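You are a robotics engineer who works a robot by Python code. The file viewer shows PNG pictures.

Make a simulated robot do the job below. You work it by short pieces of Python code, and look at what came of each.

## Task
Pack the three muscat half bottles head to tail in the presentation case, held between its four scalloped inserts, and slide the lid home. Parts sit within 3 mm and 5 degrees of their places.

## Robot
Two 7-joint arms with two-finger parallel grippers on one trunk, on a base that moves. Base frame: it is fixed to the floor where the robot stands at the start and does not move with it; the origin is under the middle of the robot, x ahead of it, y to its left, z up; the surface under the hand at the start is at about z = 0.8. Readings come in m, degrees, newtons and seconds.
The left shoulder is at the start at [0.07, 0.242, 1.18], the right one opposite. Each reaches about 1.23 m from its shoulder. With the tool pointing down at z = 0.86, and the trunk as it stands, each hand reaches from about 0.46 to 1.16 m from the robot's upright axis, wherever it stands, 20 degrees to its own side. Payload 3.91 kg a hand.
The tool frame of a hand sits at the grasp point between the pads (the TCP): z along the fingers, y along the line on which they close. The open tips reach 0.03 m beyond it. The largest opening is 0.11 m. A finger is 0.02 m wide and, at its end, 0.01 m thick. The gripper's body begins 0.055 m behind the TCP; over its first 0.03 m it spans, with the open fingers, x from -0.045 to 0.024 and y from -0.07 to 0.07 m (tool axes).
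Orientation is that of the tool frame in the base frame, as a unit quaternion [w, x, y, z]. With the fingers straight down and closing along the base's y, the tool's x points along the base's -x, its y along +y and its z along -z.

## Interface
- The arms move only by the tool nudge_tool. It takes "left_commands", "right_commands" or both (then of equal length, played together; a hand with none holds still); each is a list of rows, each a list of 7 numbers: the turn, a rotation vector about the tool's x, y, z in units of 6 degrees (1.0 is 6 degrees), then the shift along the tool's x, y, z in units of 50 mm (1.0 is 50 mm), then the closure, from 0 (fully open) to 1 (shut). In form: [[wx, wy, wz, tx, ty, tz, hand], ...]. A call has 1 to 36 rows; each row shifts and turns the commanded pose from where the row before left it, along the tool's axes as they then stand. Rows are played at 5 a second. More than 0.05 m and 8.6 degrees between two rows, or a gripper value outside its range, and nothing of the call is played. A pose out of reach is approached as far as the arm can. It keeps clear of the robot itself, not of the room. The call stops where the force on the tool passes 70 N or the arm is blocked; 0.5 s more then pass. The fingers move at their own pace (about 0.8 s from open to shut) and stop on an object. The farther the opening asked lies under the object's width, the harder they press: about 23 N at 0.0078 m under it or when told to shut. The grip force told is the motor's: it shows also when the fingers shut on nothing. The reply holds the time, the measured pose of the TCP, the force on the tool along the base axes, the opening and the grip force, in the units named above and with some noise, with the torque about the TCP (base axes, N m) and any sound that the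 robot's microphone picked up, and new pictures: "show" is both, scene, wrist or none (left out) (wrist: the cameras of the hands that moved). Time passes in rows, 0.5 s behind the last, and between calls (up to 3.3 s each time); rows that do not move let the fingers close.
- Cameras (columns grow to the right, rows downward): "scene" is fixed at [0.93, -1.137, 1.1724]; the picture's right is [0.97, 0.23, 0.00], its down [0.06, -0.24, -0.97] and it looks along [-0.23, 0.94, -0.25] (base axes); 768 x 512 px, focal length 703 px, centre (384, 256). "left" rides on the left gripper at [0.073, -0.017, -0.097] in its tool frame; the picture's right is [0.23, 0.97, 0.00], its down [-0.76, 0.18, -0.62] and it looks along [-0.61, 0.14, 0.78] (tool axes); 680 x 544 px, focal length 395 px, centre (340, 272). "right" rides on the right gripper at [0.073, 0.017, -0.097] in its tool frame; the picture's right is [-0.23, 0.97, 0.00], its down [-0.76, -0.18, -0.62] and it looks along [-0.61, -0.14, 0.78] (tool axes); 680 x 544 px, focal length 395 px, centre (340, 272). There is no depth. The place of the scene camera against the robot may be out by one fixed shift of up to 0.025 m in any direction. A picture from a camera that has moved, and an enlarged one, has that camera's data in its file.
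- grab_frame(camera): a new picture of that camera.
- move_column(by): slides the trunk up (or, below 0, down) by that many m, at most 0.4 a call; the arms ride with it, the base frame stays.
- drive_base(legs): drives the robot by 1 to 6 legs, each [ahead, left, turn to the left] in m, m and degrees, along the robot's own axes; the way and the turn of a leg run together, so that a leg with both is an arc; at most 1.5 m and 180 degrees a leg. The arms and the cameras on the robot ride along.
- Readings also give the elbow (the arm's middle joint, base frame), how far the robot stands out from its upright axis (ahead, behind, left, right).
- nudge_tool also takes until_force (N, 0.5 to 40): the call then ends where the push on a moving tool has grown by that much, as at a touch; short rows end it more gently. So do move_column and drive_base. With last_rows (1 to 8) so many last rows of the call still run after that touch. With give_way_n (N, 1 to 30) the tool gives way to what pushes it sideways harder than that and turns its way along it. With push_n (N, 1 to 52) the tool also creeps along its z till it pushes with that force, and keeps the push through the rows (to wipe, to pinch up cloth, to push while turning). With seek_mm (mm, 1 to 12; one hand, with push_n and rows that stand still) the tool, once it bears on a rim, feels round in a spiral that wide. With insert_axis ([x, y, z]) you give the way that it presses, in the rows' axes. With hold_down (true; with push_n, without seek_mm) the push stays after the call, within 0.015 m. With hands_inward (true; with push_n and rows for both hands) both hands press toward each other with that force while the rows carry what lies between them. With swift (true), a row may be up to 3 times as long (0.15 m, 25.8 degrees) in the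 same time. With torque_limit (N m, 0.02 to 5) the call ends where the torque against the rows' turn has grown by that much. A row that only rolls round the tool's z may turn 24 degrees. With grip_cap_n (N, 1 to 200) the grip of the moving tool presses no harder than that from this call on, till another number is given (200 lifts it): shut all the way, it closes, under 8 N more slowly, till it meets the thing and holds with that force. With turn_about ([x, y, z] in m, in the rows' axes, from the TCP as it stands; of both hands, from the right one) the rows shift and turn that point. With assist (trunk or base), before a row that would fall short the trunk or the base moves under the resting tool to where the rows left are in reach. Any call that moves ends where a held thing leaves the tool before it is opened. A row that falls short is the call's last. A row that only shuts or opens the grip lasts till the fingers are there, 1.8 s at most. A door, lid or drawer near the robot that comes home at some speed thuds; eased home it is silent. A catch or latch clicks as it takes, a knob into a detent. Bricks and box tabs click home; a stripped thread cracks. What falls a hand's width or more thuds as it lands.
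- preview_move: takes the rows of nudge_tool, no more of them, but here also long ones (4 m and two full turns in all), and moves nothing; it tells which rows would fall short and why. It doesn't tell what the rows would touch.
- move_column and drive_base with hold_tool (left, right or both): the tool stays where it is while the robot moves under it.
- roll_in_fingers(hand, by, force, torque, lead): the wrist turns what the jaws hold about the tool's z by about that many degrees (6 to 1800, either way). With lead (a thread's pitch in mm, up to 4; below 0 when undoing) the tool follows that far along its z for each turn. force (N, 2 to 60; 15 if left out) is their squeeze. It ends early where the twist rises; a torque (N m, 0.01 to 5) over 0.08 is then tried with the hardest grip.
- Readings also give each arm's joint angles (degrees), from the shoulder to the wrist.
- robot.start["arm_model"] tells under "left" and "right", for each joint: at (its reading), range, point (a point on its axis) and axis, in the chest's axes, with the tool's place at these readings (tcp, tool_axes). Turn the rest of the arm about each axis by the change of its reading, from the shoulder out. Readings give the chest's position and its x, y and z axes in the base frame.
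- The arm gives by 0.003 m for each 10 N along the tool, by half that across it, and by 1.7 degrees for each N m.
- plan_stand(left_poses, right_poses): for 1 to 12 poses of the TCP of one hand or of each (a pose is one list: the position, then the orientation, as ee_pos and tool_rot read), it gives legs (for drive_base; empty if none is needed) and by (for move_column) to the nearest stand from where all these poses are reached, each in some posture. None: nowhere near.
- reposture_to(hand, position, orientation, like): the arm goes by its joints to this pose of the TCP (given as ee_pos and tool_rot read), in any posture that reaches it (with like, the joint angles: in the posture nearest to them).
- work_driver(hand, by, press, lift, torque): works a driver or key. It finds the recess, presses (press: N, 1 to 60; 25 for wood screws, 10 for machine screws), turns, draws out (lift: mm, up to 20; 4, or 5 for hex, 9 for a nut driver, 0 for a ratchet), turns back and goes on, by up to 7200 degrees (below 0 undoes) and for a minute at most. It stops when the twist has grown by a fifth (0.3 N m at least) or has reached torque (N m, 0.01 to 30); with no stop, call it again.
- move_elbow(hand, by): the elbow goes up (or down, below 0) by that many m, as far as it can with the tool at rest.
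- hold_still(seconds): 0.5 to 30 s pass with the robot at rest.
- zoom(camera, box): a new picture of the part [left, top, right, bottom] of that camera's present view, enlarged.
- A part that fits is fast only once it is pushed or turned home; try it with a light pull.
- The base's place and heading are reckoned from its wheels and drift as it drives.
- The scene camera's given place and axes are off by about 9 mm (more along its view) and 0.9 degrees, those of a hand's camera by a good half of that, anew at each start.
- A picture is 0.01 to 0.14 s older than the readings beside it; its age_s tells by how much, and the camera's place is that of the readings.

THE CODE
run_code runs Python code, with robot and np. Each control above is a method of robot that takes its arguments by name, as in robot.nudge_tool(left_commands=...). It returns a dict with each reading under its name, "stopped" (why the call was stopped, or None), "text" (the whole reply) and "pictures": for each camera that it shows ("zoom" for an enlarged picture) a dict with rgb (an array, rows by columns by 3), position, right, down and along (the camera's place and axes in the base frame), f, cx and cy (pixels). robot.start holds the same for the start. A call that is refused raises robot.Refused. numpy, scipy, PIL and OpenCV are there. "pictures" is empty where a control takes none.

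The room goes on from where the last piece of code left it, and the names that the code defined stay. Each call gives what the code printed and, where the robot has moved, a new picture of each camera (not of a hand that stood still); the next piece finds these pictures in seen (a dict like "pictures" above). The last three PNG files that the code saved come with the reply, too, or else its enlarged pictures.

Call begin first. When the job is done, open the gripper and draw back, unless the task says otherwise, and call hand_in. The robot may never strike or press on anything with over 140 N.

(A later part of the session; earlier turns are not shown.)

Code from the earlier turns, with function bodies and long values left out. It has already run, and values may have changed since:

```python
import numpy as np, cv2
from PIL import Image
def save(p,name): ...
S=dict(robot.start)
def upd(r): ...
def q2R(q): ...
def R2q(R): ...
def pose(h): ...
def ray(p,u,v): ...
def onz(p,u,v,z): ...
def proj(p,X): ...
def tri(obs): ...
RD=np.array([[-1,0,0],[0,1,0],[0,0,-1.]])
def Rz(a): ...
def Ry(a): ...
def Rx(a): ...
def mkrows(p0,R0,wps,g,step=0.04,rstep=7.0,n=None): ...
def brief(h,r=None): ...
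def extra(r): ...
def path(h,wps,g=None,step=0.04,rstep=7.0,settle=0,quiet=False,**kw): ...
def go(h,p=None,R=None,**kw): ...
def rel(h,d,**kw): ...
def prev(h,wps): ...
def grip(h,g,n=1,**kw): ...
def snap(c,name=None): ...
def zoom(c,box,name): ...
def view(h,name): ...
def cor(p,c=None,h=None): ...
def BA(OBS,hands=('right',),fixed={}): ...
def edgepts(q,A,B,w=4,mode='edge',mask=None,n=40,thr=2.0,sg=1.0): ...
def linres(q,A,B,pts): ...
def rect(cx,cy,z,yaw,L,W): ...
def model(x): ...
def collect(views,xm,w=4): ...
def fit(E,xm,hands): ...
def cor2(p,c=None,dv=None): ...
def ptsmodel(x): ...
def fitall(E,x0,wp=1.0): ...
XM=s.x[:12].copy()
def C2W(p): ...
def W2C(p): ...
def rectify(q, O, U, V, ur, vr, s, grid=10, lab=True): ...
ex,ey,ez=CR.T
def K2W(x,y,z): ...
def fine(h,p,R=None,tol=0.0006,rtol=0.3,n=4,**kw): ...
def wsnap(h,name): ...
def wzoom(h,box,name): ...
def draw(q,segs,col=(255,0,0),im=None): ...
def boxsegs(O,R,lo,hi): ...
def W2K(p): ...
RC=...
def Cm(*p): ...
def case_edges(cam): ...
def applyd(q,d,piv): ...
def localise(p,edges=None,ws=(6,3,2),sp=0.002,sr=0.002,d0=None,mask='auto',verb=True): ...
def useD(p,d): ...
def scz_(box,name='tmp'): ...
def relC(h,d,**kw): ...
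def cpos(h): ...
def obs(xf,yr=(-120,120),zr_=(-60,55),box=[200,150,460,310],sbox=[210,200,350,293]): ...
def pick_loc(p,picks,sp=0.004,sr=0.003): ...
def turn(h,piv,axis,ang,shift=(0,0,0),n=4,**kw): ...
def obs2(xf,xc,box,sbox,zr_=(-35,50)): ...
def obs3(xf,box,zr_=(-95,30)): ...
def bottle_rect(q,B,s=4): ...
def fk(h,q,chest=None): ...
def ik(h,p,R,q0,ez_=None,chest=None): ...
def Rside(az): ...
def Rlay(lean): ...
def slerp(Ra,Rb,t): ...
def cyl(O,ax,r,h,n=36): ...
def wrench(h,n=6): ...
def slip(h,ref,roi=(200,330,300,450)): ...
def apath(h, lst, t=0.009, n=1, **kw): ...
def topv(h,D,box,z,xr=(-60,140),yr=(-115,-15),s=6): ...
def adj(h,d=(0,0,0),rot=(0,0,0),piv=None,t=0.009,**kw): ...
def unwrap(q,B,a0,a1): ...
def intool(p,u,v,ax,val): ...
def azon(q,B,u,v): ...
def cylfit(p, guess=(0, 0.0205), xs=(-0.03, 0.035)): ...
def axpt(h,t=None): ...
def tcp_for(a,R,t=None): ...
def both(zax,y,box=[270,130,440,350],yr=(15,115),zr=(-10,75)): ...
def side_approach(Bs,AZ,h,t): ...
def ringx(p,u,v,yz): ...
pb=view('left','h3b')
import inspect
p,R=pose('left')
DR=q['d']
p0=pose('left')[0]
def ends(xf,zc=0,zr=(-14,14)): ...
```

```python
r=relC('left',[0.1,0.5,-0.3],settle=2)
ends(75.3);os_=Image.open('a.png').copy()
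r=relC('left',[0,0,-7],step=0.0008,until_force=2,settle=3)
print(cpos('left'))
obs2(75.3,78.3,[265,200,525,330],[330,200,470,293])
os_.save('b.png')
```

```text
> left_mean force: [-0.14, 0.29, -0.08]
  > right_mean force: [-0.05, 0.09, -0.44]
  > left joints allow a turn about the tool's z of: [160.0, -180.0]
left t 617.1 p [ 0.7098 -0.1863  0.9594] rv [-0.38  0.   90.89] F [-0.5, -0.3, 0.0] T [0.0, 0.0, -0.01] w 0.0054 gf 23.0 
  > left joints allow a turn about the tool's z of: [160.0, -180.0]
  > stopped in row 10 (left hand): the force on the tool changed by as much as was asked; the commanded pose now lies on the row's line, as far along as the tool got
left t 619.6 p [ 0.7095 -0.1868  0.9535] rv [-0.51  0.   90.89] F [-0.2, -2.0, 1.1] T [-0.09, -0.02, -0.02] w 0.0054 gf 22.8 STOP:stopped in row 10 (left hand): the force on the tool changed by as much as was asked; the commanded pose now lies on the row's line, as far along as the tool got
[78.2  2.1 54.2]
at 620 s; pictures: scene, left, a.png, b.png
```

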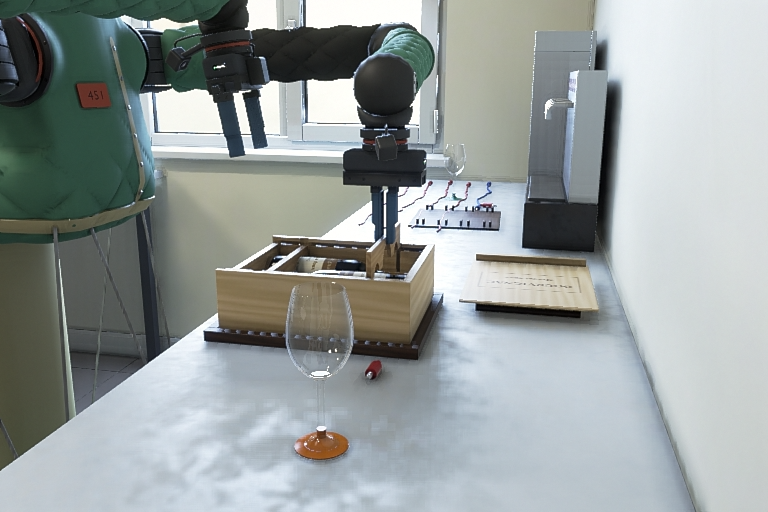

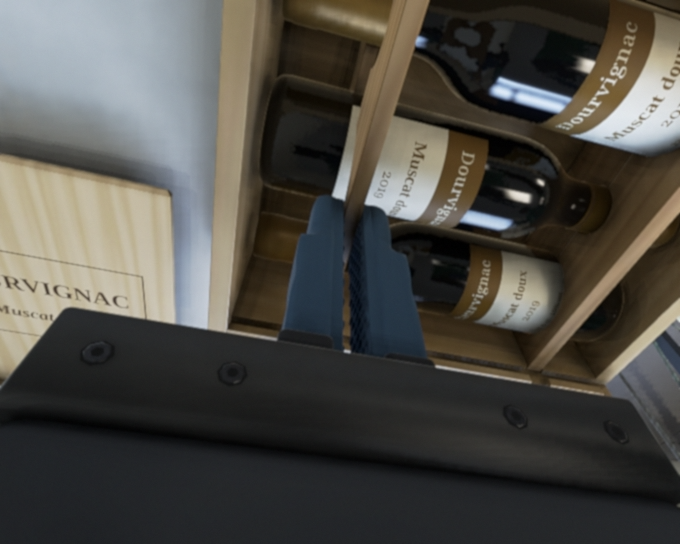

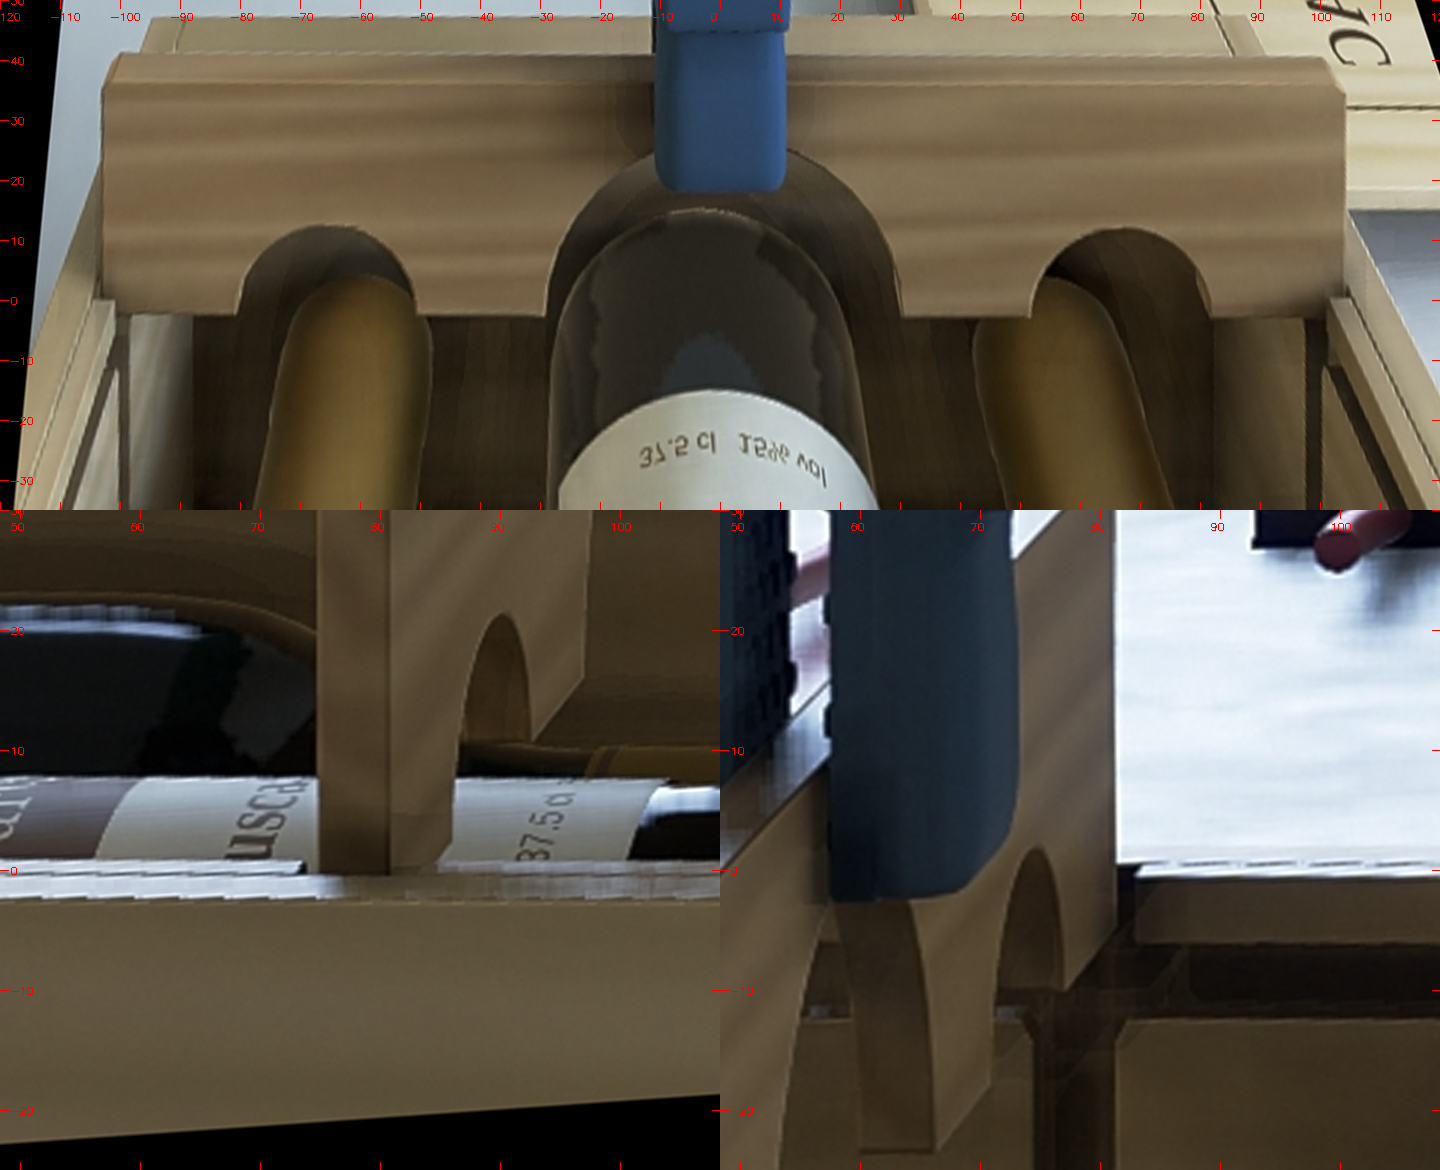

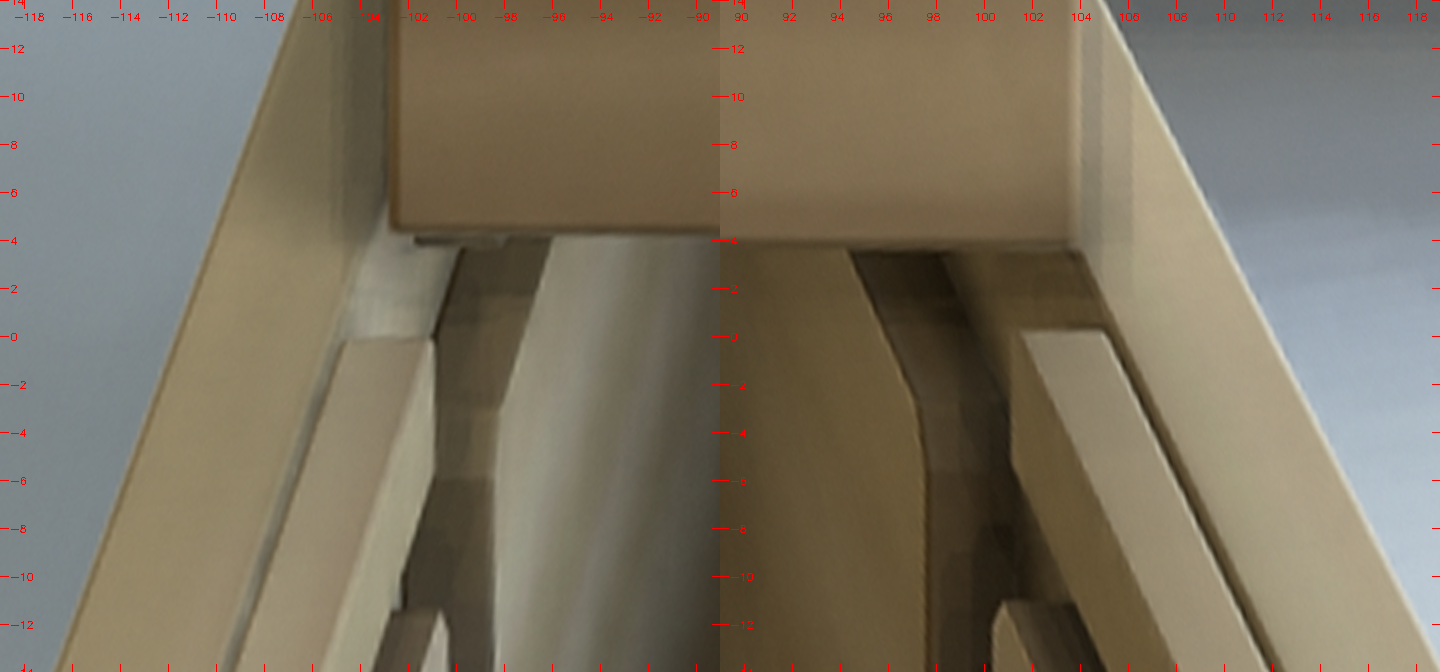

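```python
r=relC('left',[0.2,-0.4,-0.4],settle=2)
r=relC('left',[0,0,-14],step=0.001,until_force=3,settle=2)
print(cpos('left'))
if not r['stopped']:
    r=relC('left',[0,0,-14],step=0.0012,until_force=3.5,settle=2)
    print(cpos('left'))
obs3(75.3,[265,190,525,340],zr_=(-70,45))
```

```text
> left_mean force: [0.32, -1.68, 0.12]
  > right_mean force: [0.23, 0.1, 0.04]
  > left joints allow a turn about the tool's z of: [160.0, -180.0]
left t 620.2 p [ 0.7095 -0.1867  0.9535] rv [-0.51  0.   90.89] F [-0.8, -1.4, 0.8] T [-0.02, -0.02, 0.0] w 0.0054 gf 22.9 
  > left_mean force: [0.01, 0.13, -0.18]
  > right_mean force: [-0.27, 0.01, 0.44]
  > left joints allow a turn about the tool's z of: [160.0, -180.0]
left t 623.6 p [ 0.7101 -0.1882  0.939 ] rv [-0.38  0.   90.89] F [0.4, -0.1, -0.4] T [0.0, 0.04, 0.03] w 0.0054 gf 22.7 
[78.7  0.7 39.7]
  > left_mean force: [0.63, -0.53, 0.25]
  > right_mean force: [0.03, 0.13, -0.29]
  > left joints allow a turn about the tool's z of: [160.0, -180.0]
left t 626.6 p [ 0.7103 -0.1869  0.9251] rv [-0.38  0.   90.89] F [1.0, -0.8, 0.5] T [0.02, -0.02, -0.01] w 0.0054 gf 23.1 
[79.   2.  25.8]
at 627 s; pictures: scene, left, a.png
```

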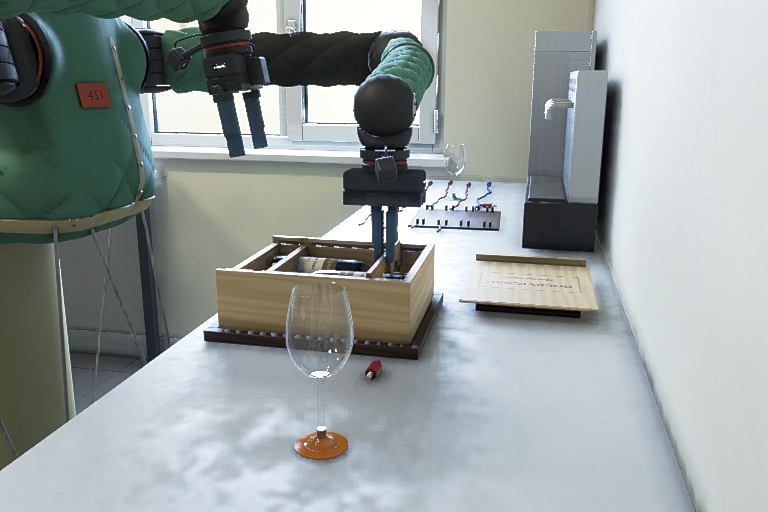

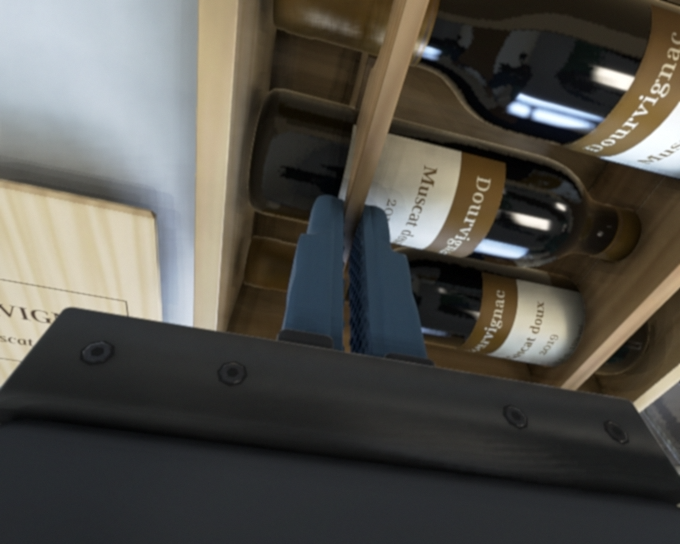

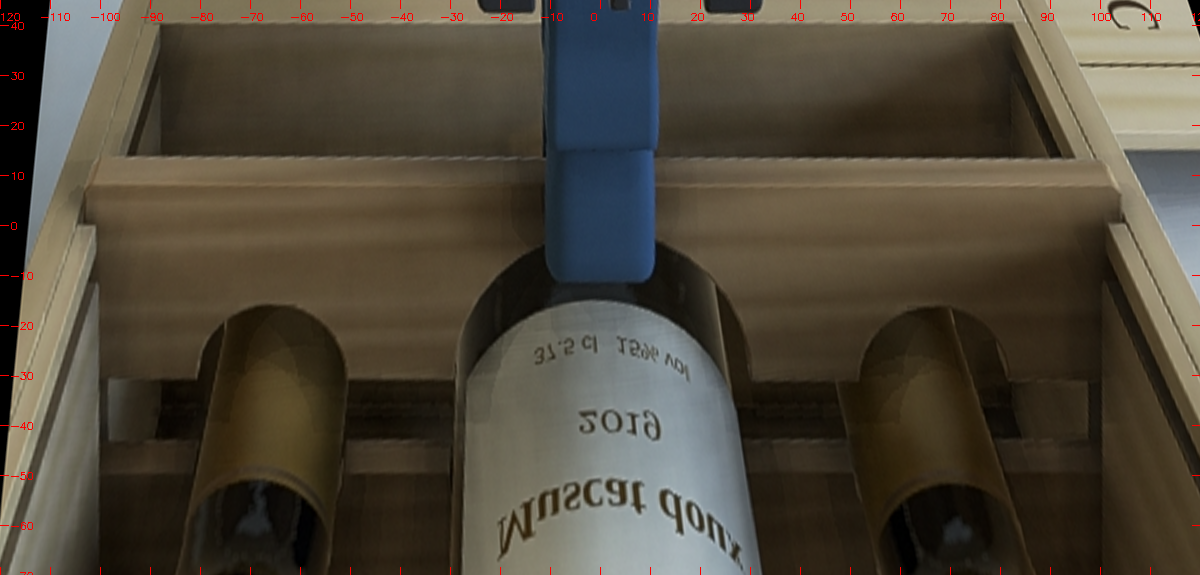

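```python
r=relC('left',[0.1,-0.2,-14],step=0.0012,until_force=4,settle=2)
print(cpos('left'))
if not r['stopped']:
    r=relC('left',[0,0,-6],step=0.0007,until_force=3.5,settle=2)
    print(cpos('left'))
F,T=wrench('left',2);print(F,T)
obs3(75.3,[265,190,525,340],zr_=(-70,45))
```

```text
> left_mean force: [-0.01, 0.07, 0.0]
  > right_mean force: [0.22, 0.17, -0.32]
  > left joints allow a turn about the tool's z of: [160.0, -170.0]
left t 629.6 p [ 0.7097 -0.1888  0.911 ] rv [-0.38  0.   90.89] F [0.2, 0.2, -0.3] T [0.02, 0.01, -0.01] w 0.0054 gf 23.3 
[78.3  0.1 11.7]
  > left joints allow a turn about the tool's z of: [160.0, -190.0]
  > stopped in row 10 (left hand): the force on the tool changed by as much as was asked; the commanded pose now lies on the row's line, as far along as the tool got
left t 632.1 p [ 0.7087 -0.1879  0.9072] rv [-0.38  0.   90.89] F [0.5, 0.2, 1.1] T [0.0, -0.01, 0.0] w 0.0054 gf 23.2 STOP:stopped in row 10 (left hand): the force on the tool changed by as much as was asked; the commanded pose now lies on the row's line, as far along as the tool got
[77.3  1.   7.9]
Ftool [-0.86  0.29  0.3 ] Ttool [ 0.005 -0.025 -0.01 ]
[-0.3   0.85 -0.3 ] [ 0.025 -0.005  0.01 ]
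at 633 s; pictures: scene, left, a.png
```

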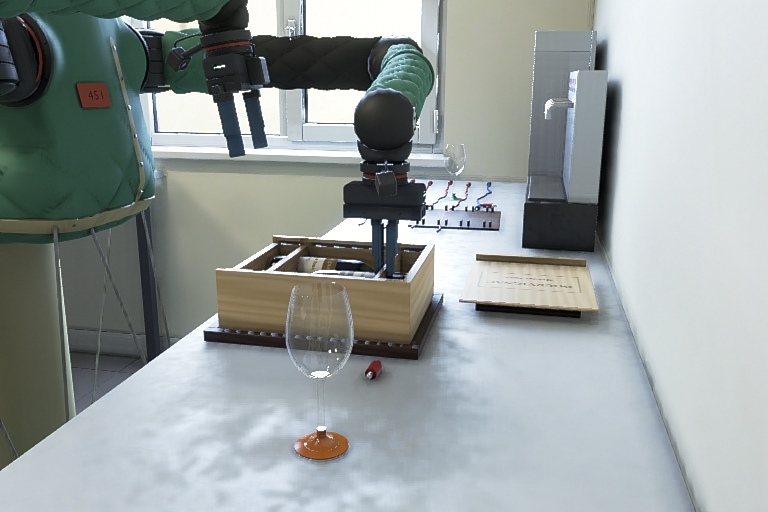

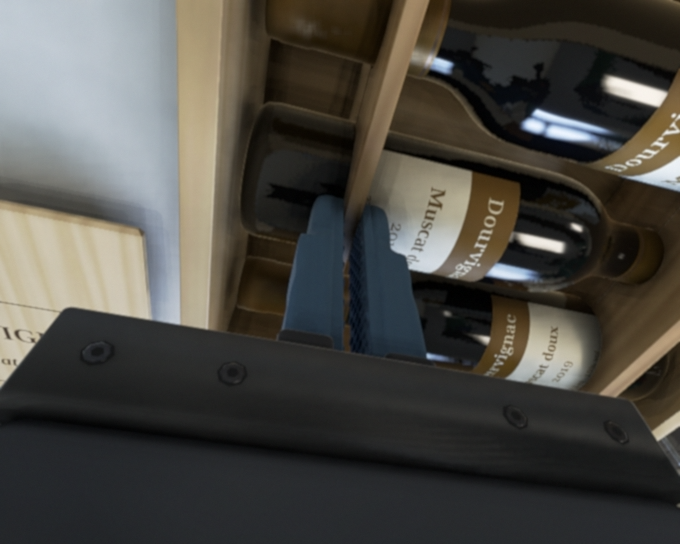

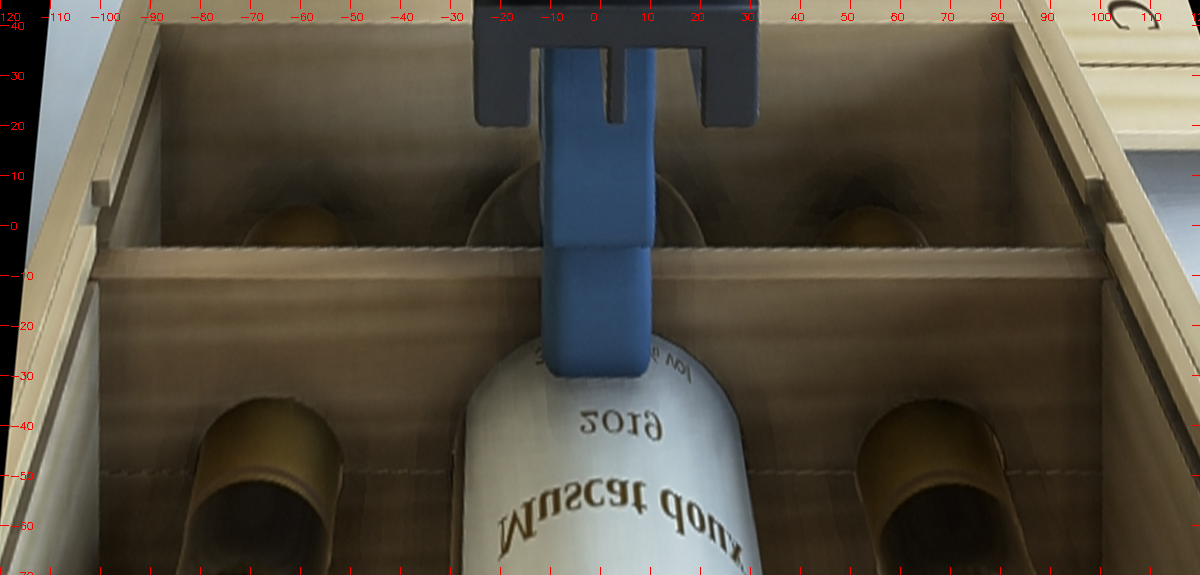

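```python
grip('left',0.84,n=4)
r=relC('left',[0,0,45],step=0.006,until_force=4)
if not r['stopped']:
    r=go('left',Cm(78.3,0,130),RC,settle=2)
obs3(75.3,[265,190,525,340],zr_=(-70,45))
s=scz_([210,215,450,375]);save(s,'b.png')
print(XM)
```

```text
> left_mean force: [0.27, 0.03, 0.05]
  > right_mean force: [-0.15, 0.04, 0.14]
  > left joints allow a turn about the tool's z of: [160.0, -190.0]
left t 634.2 p [ 0.7085 -0.1882  0.9067] rv [-0.25  0.   90.89] F [-0.2, 0.1, -0.2] T [0.0, 0.0, -0.01] w 0.0175 gf 0.1 
  > left joints allow a turn about the tool's z of: [160.0, -180.0]
left t 636.4 p [ 0.7089 -0.1888  0.952 ] rv [-0.38  0.   90.89] F [-0.3, -0.8, -0.7] T [-0.01, 0.0, -0.01] w 0.0175 gf 0.0 
  > left_mean force: [-0.25, 0.01, 0.39]
  > right_mean force: [0.14, 0.07, -0.05]
  > left joints allow a turn about the tool's z of: [160.0, -180.0]
left t 637.7 p [ 0.7099 -0.1886  1.029 ] rv [ 0.26 -0.38 90.97] F [0.1, 0.0, -0.7] T [0.01, -0.01, 0.0] w 0.0175 gf 0.0 
[ 0.6314 -0.1901  0.8993  0.9082  0.2706  0.2226  0.9144  0.0026  0.8249  0.8961  0.1629  0.0915]
at 638 s; pictures: scene, left, a.png, b.png
```

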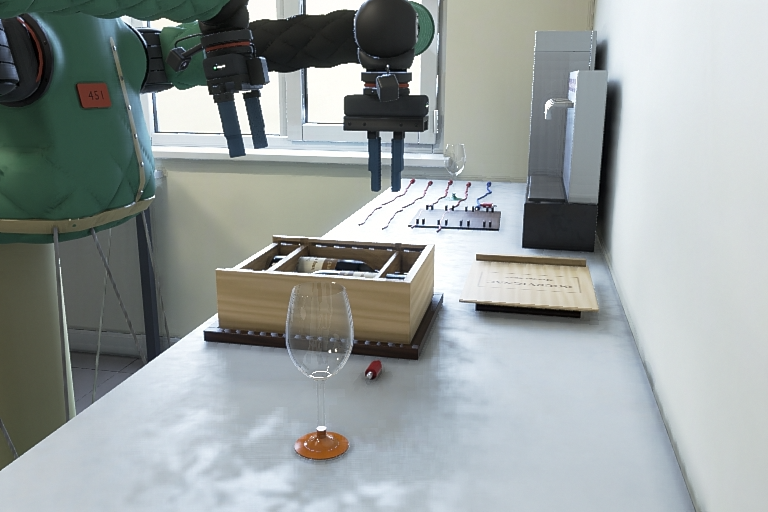

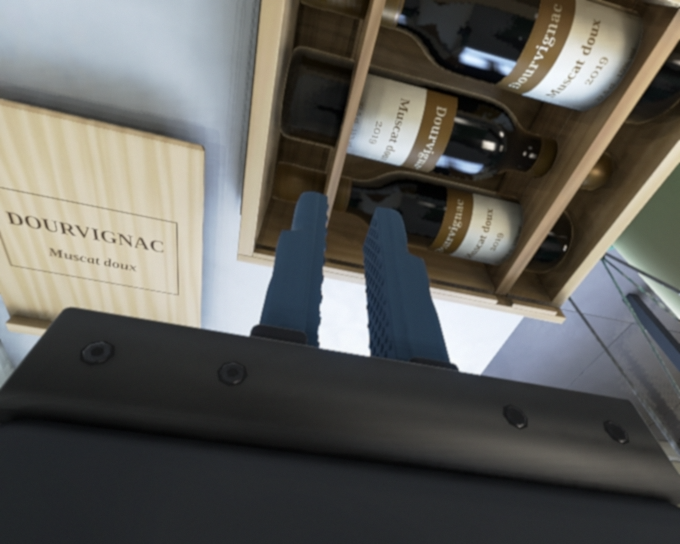

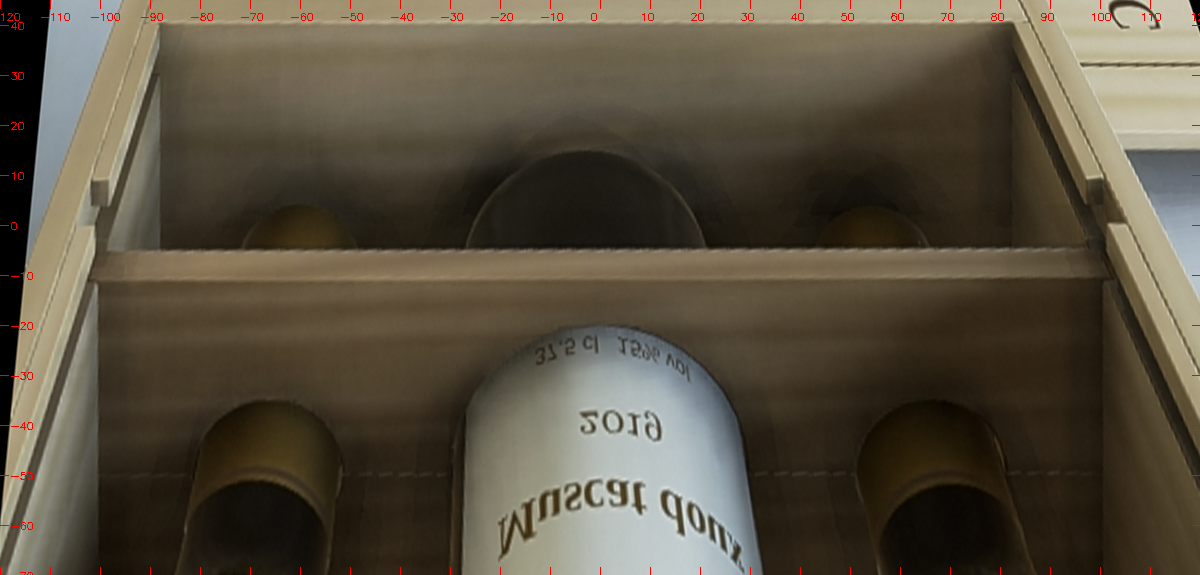

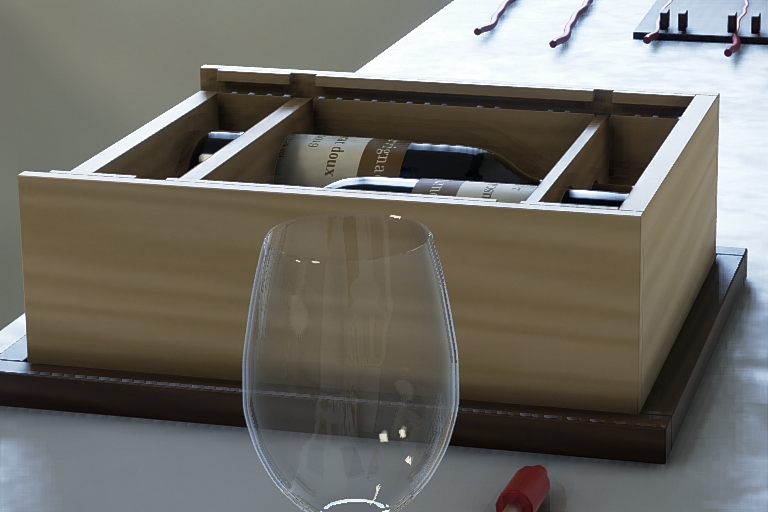

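```python
s=scz_([265,225,345,278]);a=rectify(s,Cm(0,100.7,0),ex,ez,(-140,-60),(-25,8),9,grid=5)
s=scz_([365,232,445,285]);b=rectify(s,Cm(0,100.7,0),ex,ez,(58,138),(-25,8),9,grid=5)
save(np.hstack([a[:,:720],b[:,:720]]),'a.png')
s=scz_([452,235,608,339],);save(s,'b.png');sl=s
s1=scz_([455,275,515,315]);s2=scz_([555,245,615,285]);save(np.hstack([s1['rgb'],s2['rgb']]),'c.png')
```

```text
at 638 s; pictures: a.png, b.png, c.png
```

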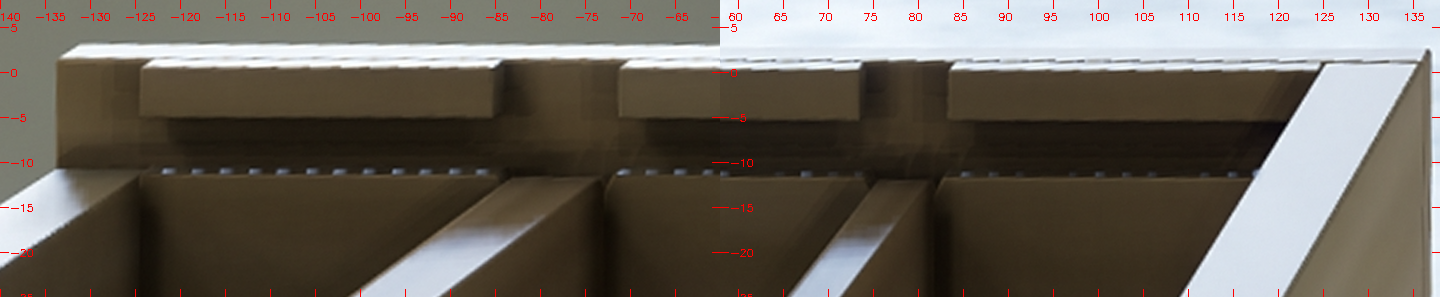

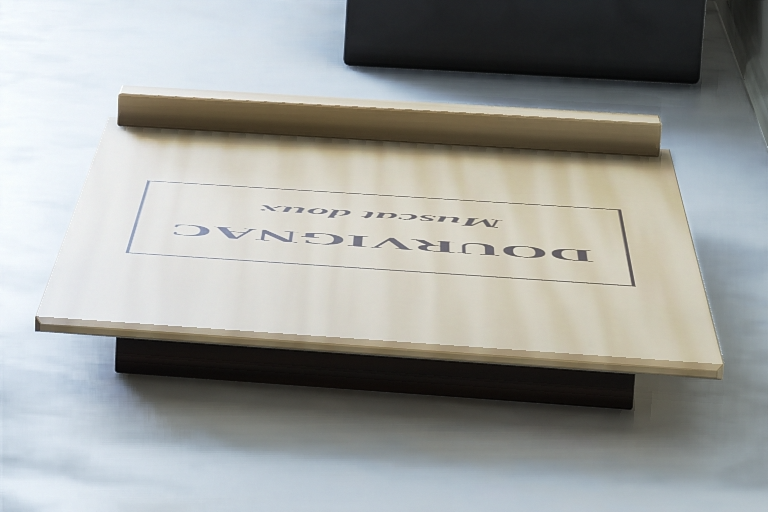

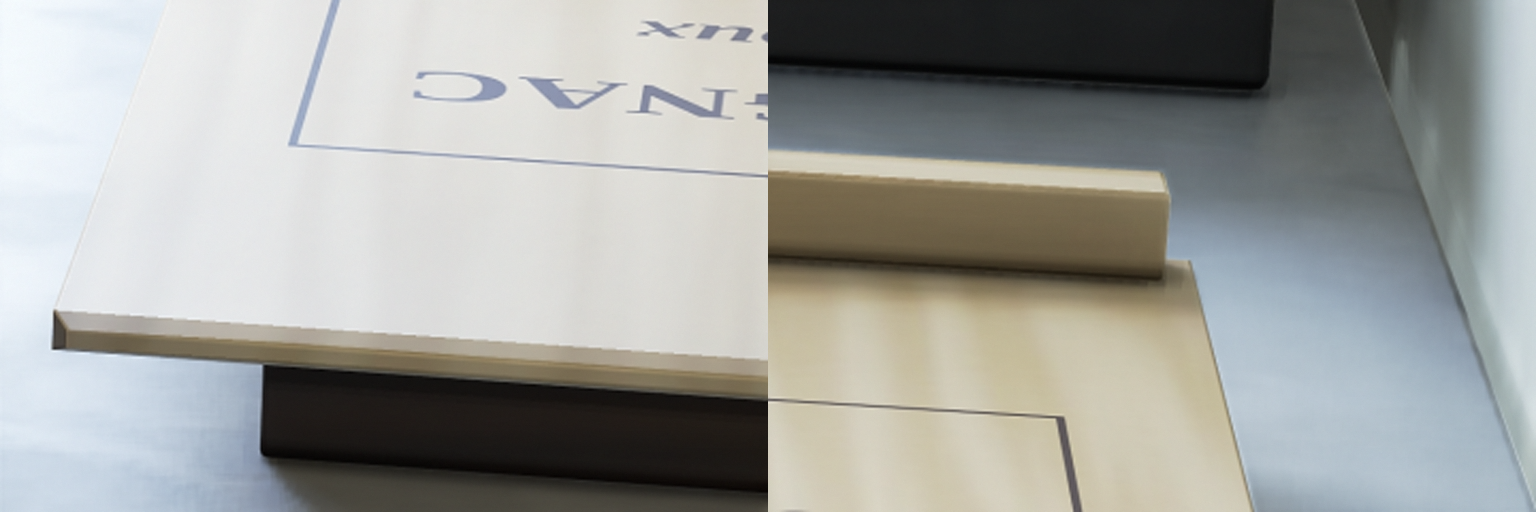

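```python
LO=np.array([0.9144,0.0026,0.8249]);LR=Rz(0.9)
def Lm(x,y,z): return LO+LR@np.array([x,y,z])*1e-3
RL=LR@RD
wps=[([0.80,0.0,1.06],Rz(50)@RD),([0.86,0.10,1.02],RL)]
prev('left',wps+[(Lm(0,125,30),RL)])
r=path('left',wps,g=0.6,settle=3)
pl=view('left','lid1');q=cor(pl['big'])
save(pl['big'],'a.png')
save(rectify(q,LO,LR[:,0],LR[:,1],(-125,125),(-150,160),3.5),'b.png')
print(r['text'])
```

```text
every row is in reach
  > left_mean force: [0.01, 0.26, -0.32]
  > right_mean force: [-0.3, 0.1, -0.3]
  > left joints allow a turn about the tool's z of: [40.0, -290.0]
left t 641.1 p [0.8615 0.1006 1.0184] rv [-0.23 -0.11  0.69] F [-1.5, 0.4, 0.1] T [0.0, -0.02, 0.03] w 0.0445 gf 0.1 
clock: 641.1
left_ee_pos: [0.8615, 0.1006, 1.0184]
left_tool_rot: [0.001, -0.006, 1.0, -0.002]
left_wrist_force: [-1.5, 0.4, 0.1]
left_mean force: [0.01, 0.26, -0.32]
left_wrist_torque: [0.0, -0.02, 0.03]
left_gripper_width: 0.0445
left_gripper_force: 0.1
left_joint angles: [93.8, 32.4, -92.2, 89.4, -87.2, 89.3, -122.4]
left_elbow: [0.5449, 0.5005, 1.2138]
right_ee_pos: [0.5111, -0.2116, 1.0785]
right_tool_rot: [0.087, -0.069, 0.994, 0.006]
right_wrist_force: [-0.3, -0.2, 0.4]
right_mean force: [-0.3, 0.1, -0.3]
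right_wrist_torque: [-0.01, -0.03, 0.01]
right_gripper_width: 0.1104
right_gripper_force: 0.1
right_joint angles: [102.8, 61.6, -90.6, 142.4, -87.9, 88.7, -107.1]
right_elbow: [0.3514, -0.698, 1.2503]
left joints allow a turn about the tool's z of: [40.0, -290.0]
trunk travel left (down, up): [-0.63, 0.31]
robot x, y, heading: [-0.0031, 0.0031, 0.0]
stands out: [0.917, 0.27, 0.583, 0.78]
chest position: [0.01, -0.0033, 1.1868]
chest axes: [[1.0, 0.0, -0.0093], [0.0, 1.0, 0.0015], [0.0093, -0.0015, 1.0]]
at 642 s; pictures: scene, left, a.png, b.png
```

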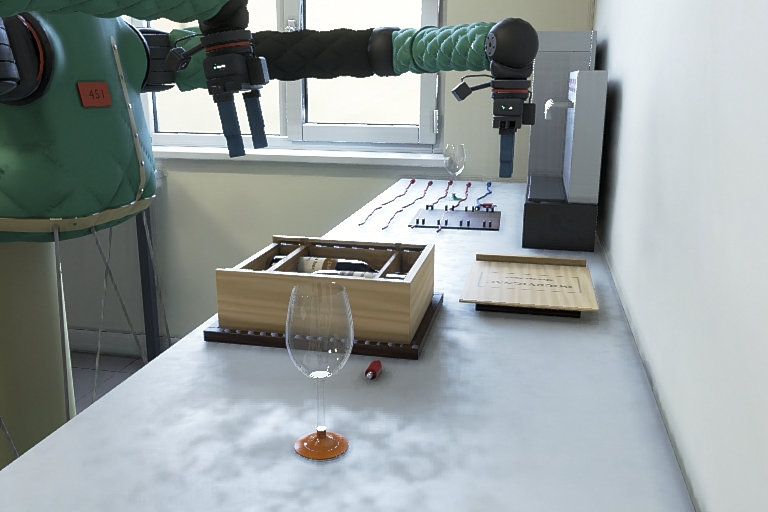

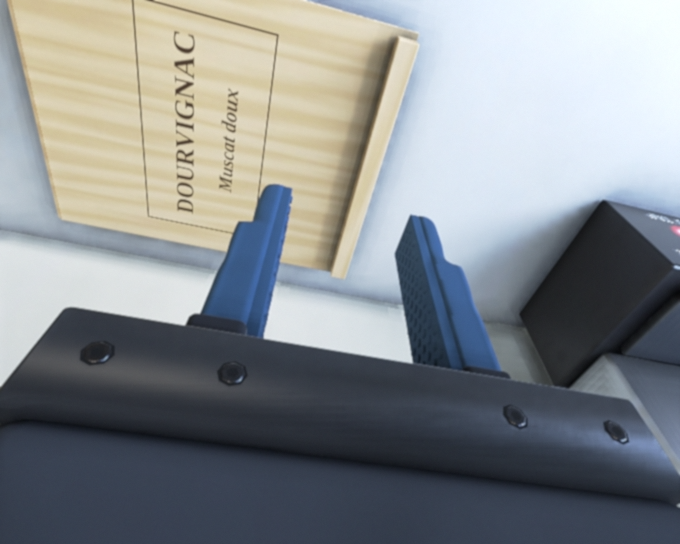

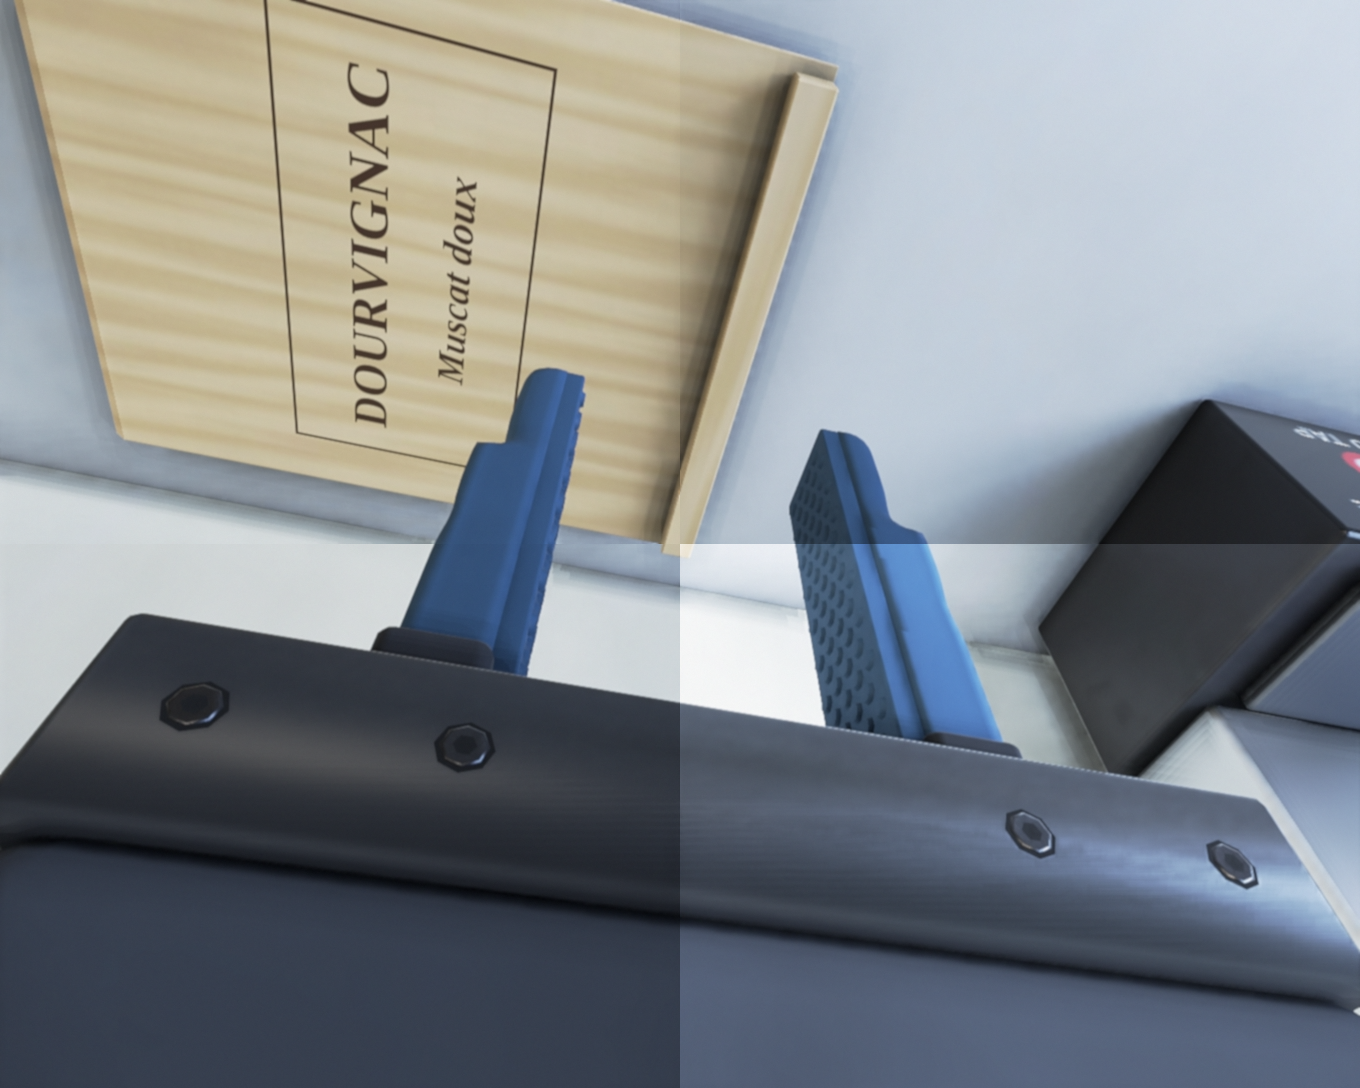

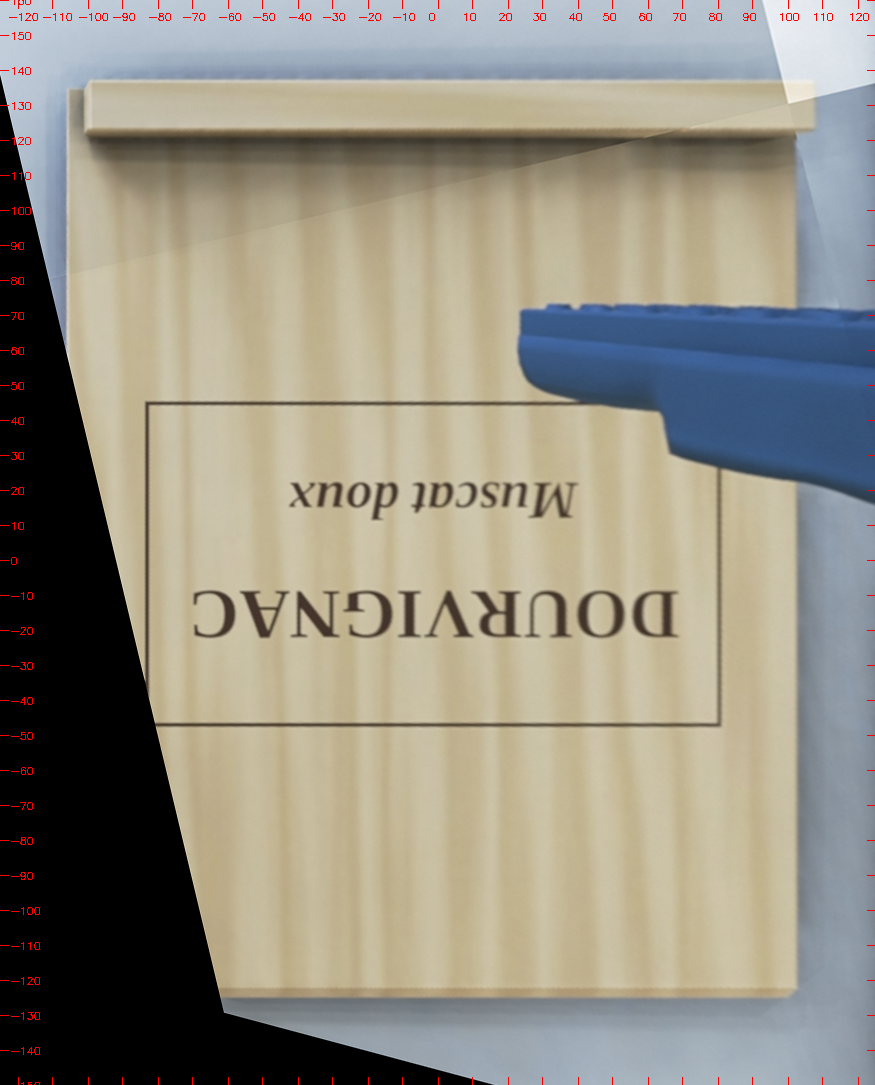

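```python
RB=Rz(-200)@Ry(-25)@RD
wps=[([0.58,-0.40,1.17],Rz(-60)@RD),([0.60,-0.58,1.2],Rz(-130)@RD),([0.56,-0.68,1.2],RB)]
print(RB[:,2])
prev('right',wps)
```

```text
[-0.3971  0.1445 -0.9063]
right hand would fall short: row 3 (row 3: joint 3, 6 at its end (1 is at the shoulder); short by 0.031 m and 20.0 degrees; another posture of the arm reaches the last pose; with assist the robot looks for a place from which the rows are in reach)
at 642 s; pictures: scene
```

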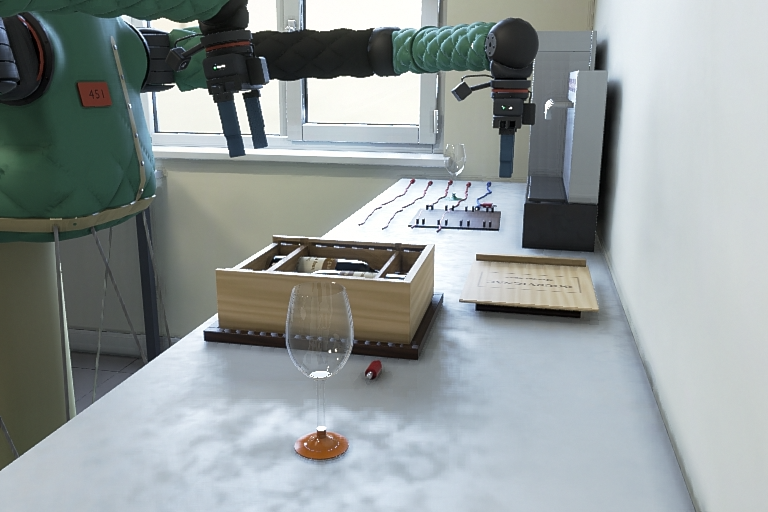

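```python
RB=Rz(-200)@Ry(-4)@RD
wps=[([0.56,-0.40,1.17],Rz(-60)@RD),([0.52,-0.58,1.2],Rz(-130)@RD),([0.42,-0.68,1.2],RB)]
prev('right',wps)
```

```text
every row is in reach
at 642 s; pictures: scene
```

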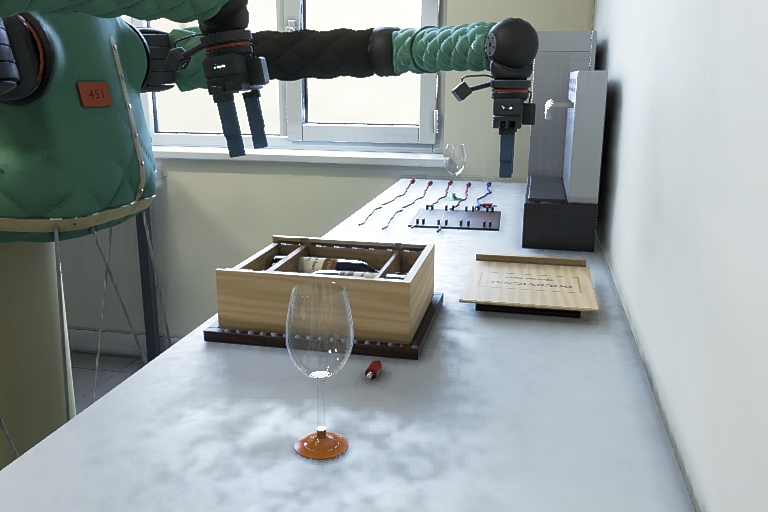

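```python
r=path('right',[([0.56,-0.40,1.17],Rz(-60)@RD),([0.56,-0.52,1.2],Rz(-130)@RD)],settle=1)
print(S['right_elbow'])
```

```text
> right joints allow a turn about the tool's z of: [180.0, -160.0]
right t 646.8 p [ 0.559  -0.5177  1.2016] rv [  -0.29    0.14 -129.69] F [0.1, 0.3, -0.2] T [0.03, -0.02, 0.0] w 0.1104 gf 0.1 
[0.1618, -0.7752, 1.2172]
at 647 s; pictures: scene, right
```

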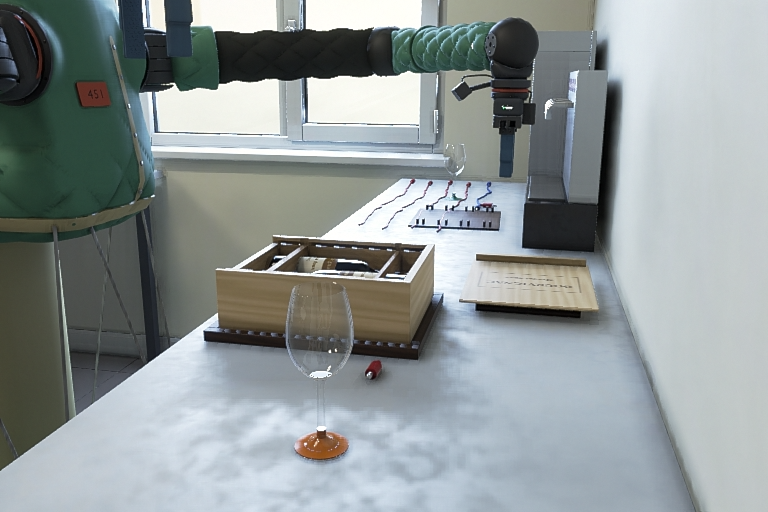

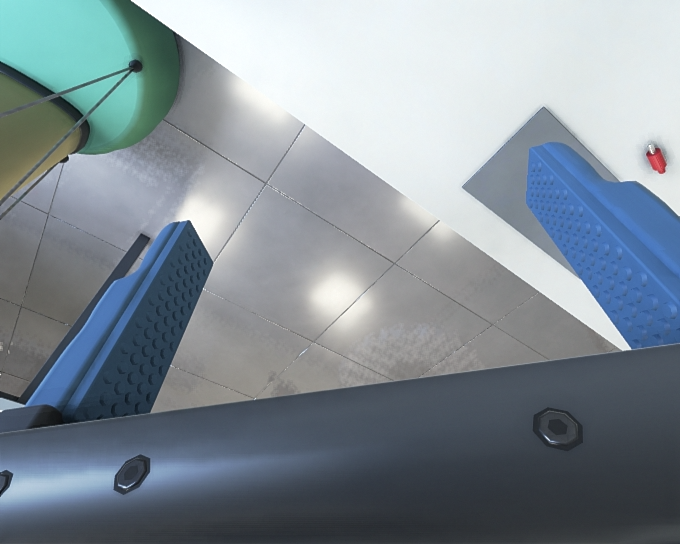

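```python
p=cor(wsnap('right','bk0'));print('leg foot',onz(p,[147,236],0.0))
wps=[([0.55,-0.56,1.2],Rz(-165)@RD),([0.52,-0.60,1.2],Rz(-195)@Ry(-4)@RD)]
prev('right',wps)
r=path('right',wps,settle=2)
print(S['right_elbow'])
pb=view('right','bk1');save(pb['big'],'a.png')
```

```text
Traceback (most recent call last):
  File "code124", line 1, in <module>
    p=cor(wsnap('right','bk0'));print('leg foot',onz(p,[147,236],0.0))
                                                 ~~~^^^^^^^^^^^^^^^^^
TypeError: onz() missing 1 required positional argument: 'z'
at 647 s; pictures: none, as the robot has not moved
```

```python
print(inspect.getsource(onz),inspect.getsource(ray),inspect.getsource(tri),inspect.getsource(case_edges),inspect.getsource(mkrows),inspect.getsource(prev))
print('leg foot',onz(p,147,236,0.0))
wps=[([0.55,-0.56,1.2],Rz(-165)@RD),([0.52,-0.60,1.2],Rz(-195)@Ry(-4)@RD)]
prev('right',wps)
r=path('right',wps,settle=2)
print(S['right_elbow'])
pb=view('right','bk1');save(pb['big'],'a.png')
```

```text
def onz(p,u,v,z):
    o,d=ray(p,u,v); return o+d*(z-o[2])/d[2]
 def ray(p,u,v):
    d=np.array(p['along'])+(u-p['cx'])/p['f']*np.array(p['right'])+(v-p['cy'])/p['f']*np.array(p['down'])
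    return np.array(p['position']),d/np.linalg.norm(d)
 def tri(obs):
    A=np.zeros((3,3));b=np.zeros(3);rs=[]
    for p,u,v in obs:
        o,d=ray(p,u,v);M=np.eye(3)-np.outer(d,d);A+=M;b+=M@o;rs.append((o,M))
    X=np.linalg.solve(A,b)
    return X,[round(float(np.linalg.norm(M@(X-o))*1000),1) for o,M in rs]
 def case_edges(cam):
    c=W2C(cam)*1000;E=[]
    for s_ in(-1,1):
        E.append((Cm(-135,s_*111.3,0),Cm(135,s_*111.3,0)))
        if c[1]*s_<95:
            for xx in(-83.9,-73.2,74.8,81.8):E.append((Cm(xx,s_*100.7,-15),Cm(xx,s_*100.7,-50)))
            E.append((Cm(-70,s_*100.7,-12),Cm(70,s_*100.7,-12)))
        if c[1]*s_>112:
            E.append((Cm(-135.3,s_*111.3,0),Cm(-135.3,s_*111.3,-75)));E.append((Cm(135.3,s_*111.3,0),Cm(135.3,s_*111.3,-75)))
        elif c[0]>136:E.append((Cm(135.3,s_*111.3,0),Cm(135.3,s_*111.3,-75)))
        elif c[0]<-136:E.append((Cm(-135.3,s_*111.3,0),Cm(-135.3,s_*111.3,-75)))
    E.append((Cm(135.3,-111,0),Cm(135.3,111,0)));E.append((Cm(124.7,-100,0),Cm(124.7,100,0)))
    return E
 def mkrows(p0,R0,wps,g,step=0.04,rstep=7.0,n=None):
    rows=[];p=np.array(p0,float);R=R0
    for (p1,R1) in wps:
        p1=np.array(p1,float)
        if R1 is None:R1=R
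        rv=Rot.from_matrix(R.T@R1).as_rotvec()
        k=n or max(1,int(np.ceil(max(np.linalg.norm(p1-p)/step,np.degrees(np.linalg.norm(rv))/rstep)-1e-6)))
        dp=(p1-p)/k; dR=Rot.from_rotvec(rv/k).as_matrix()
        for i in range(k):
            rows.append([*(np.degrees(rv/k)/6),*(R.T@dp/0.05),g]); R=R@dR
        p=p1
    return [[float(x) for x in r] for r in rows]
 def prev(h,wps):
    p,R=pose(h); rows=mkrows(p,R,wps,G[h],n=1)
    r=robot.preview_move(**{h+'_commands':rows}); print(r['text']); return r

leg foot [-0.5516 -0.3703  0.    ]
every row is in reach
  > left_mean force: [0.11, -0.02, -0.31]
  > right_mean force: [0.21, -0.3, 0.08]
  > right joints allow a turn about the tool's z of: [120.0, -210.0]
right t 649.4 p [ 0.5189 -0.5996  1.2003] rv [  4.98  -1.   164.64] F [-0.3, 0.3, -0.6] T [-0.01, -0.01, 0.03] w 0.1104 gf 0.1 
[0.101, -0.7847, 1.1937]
at 650 s; pictures: scene, right, a.png
```

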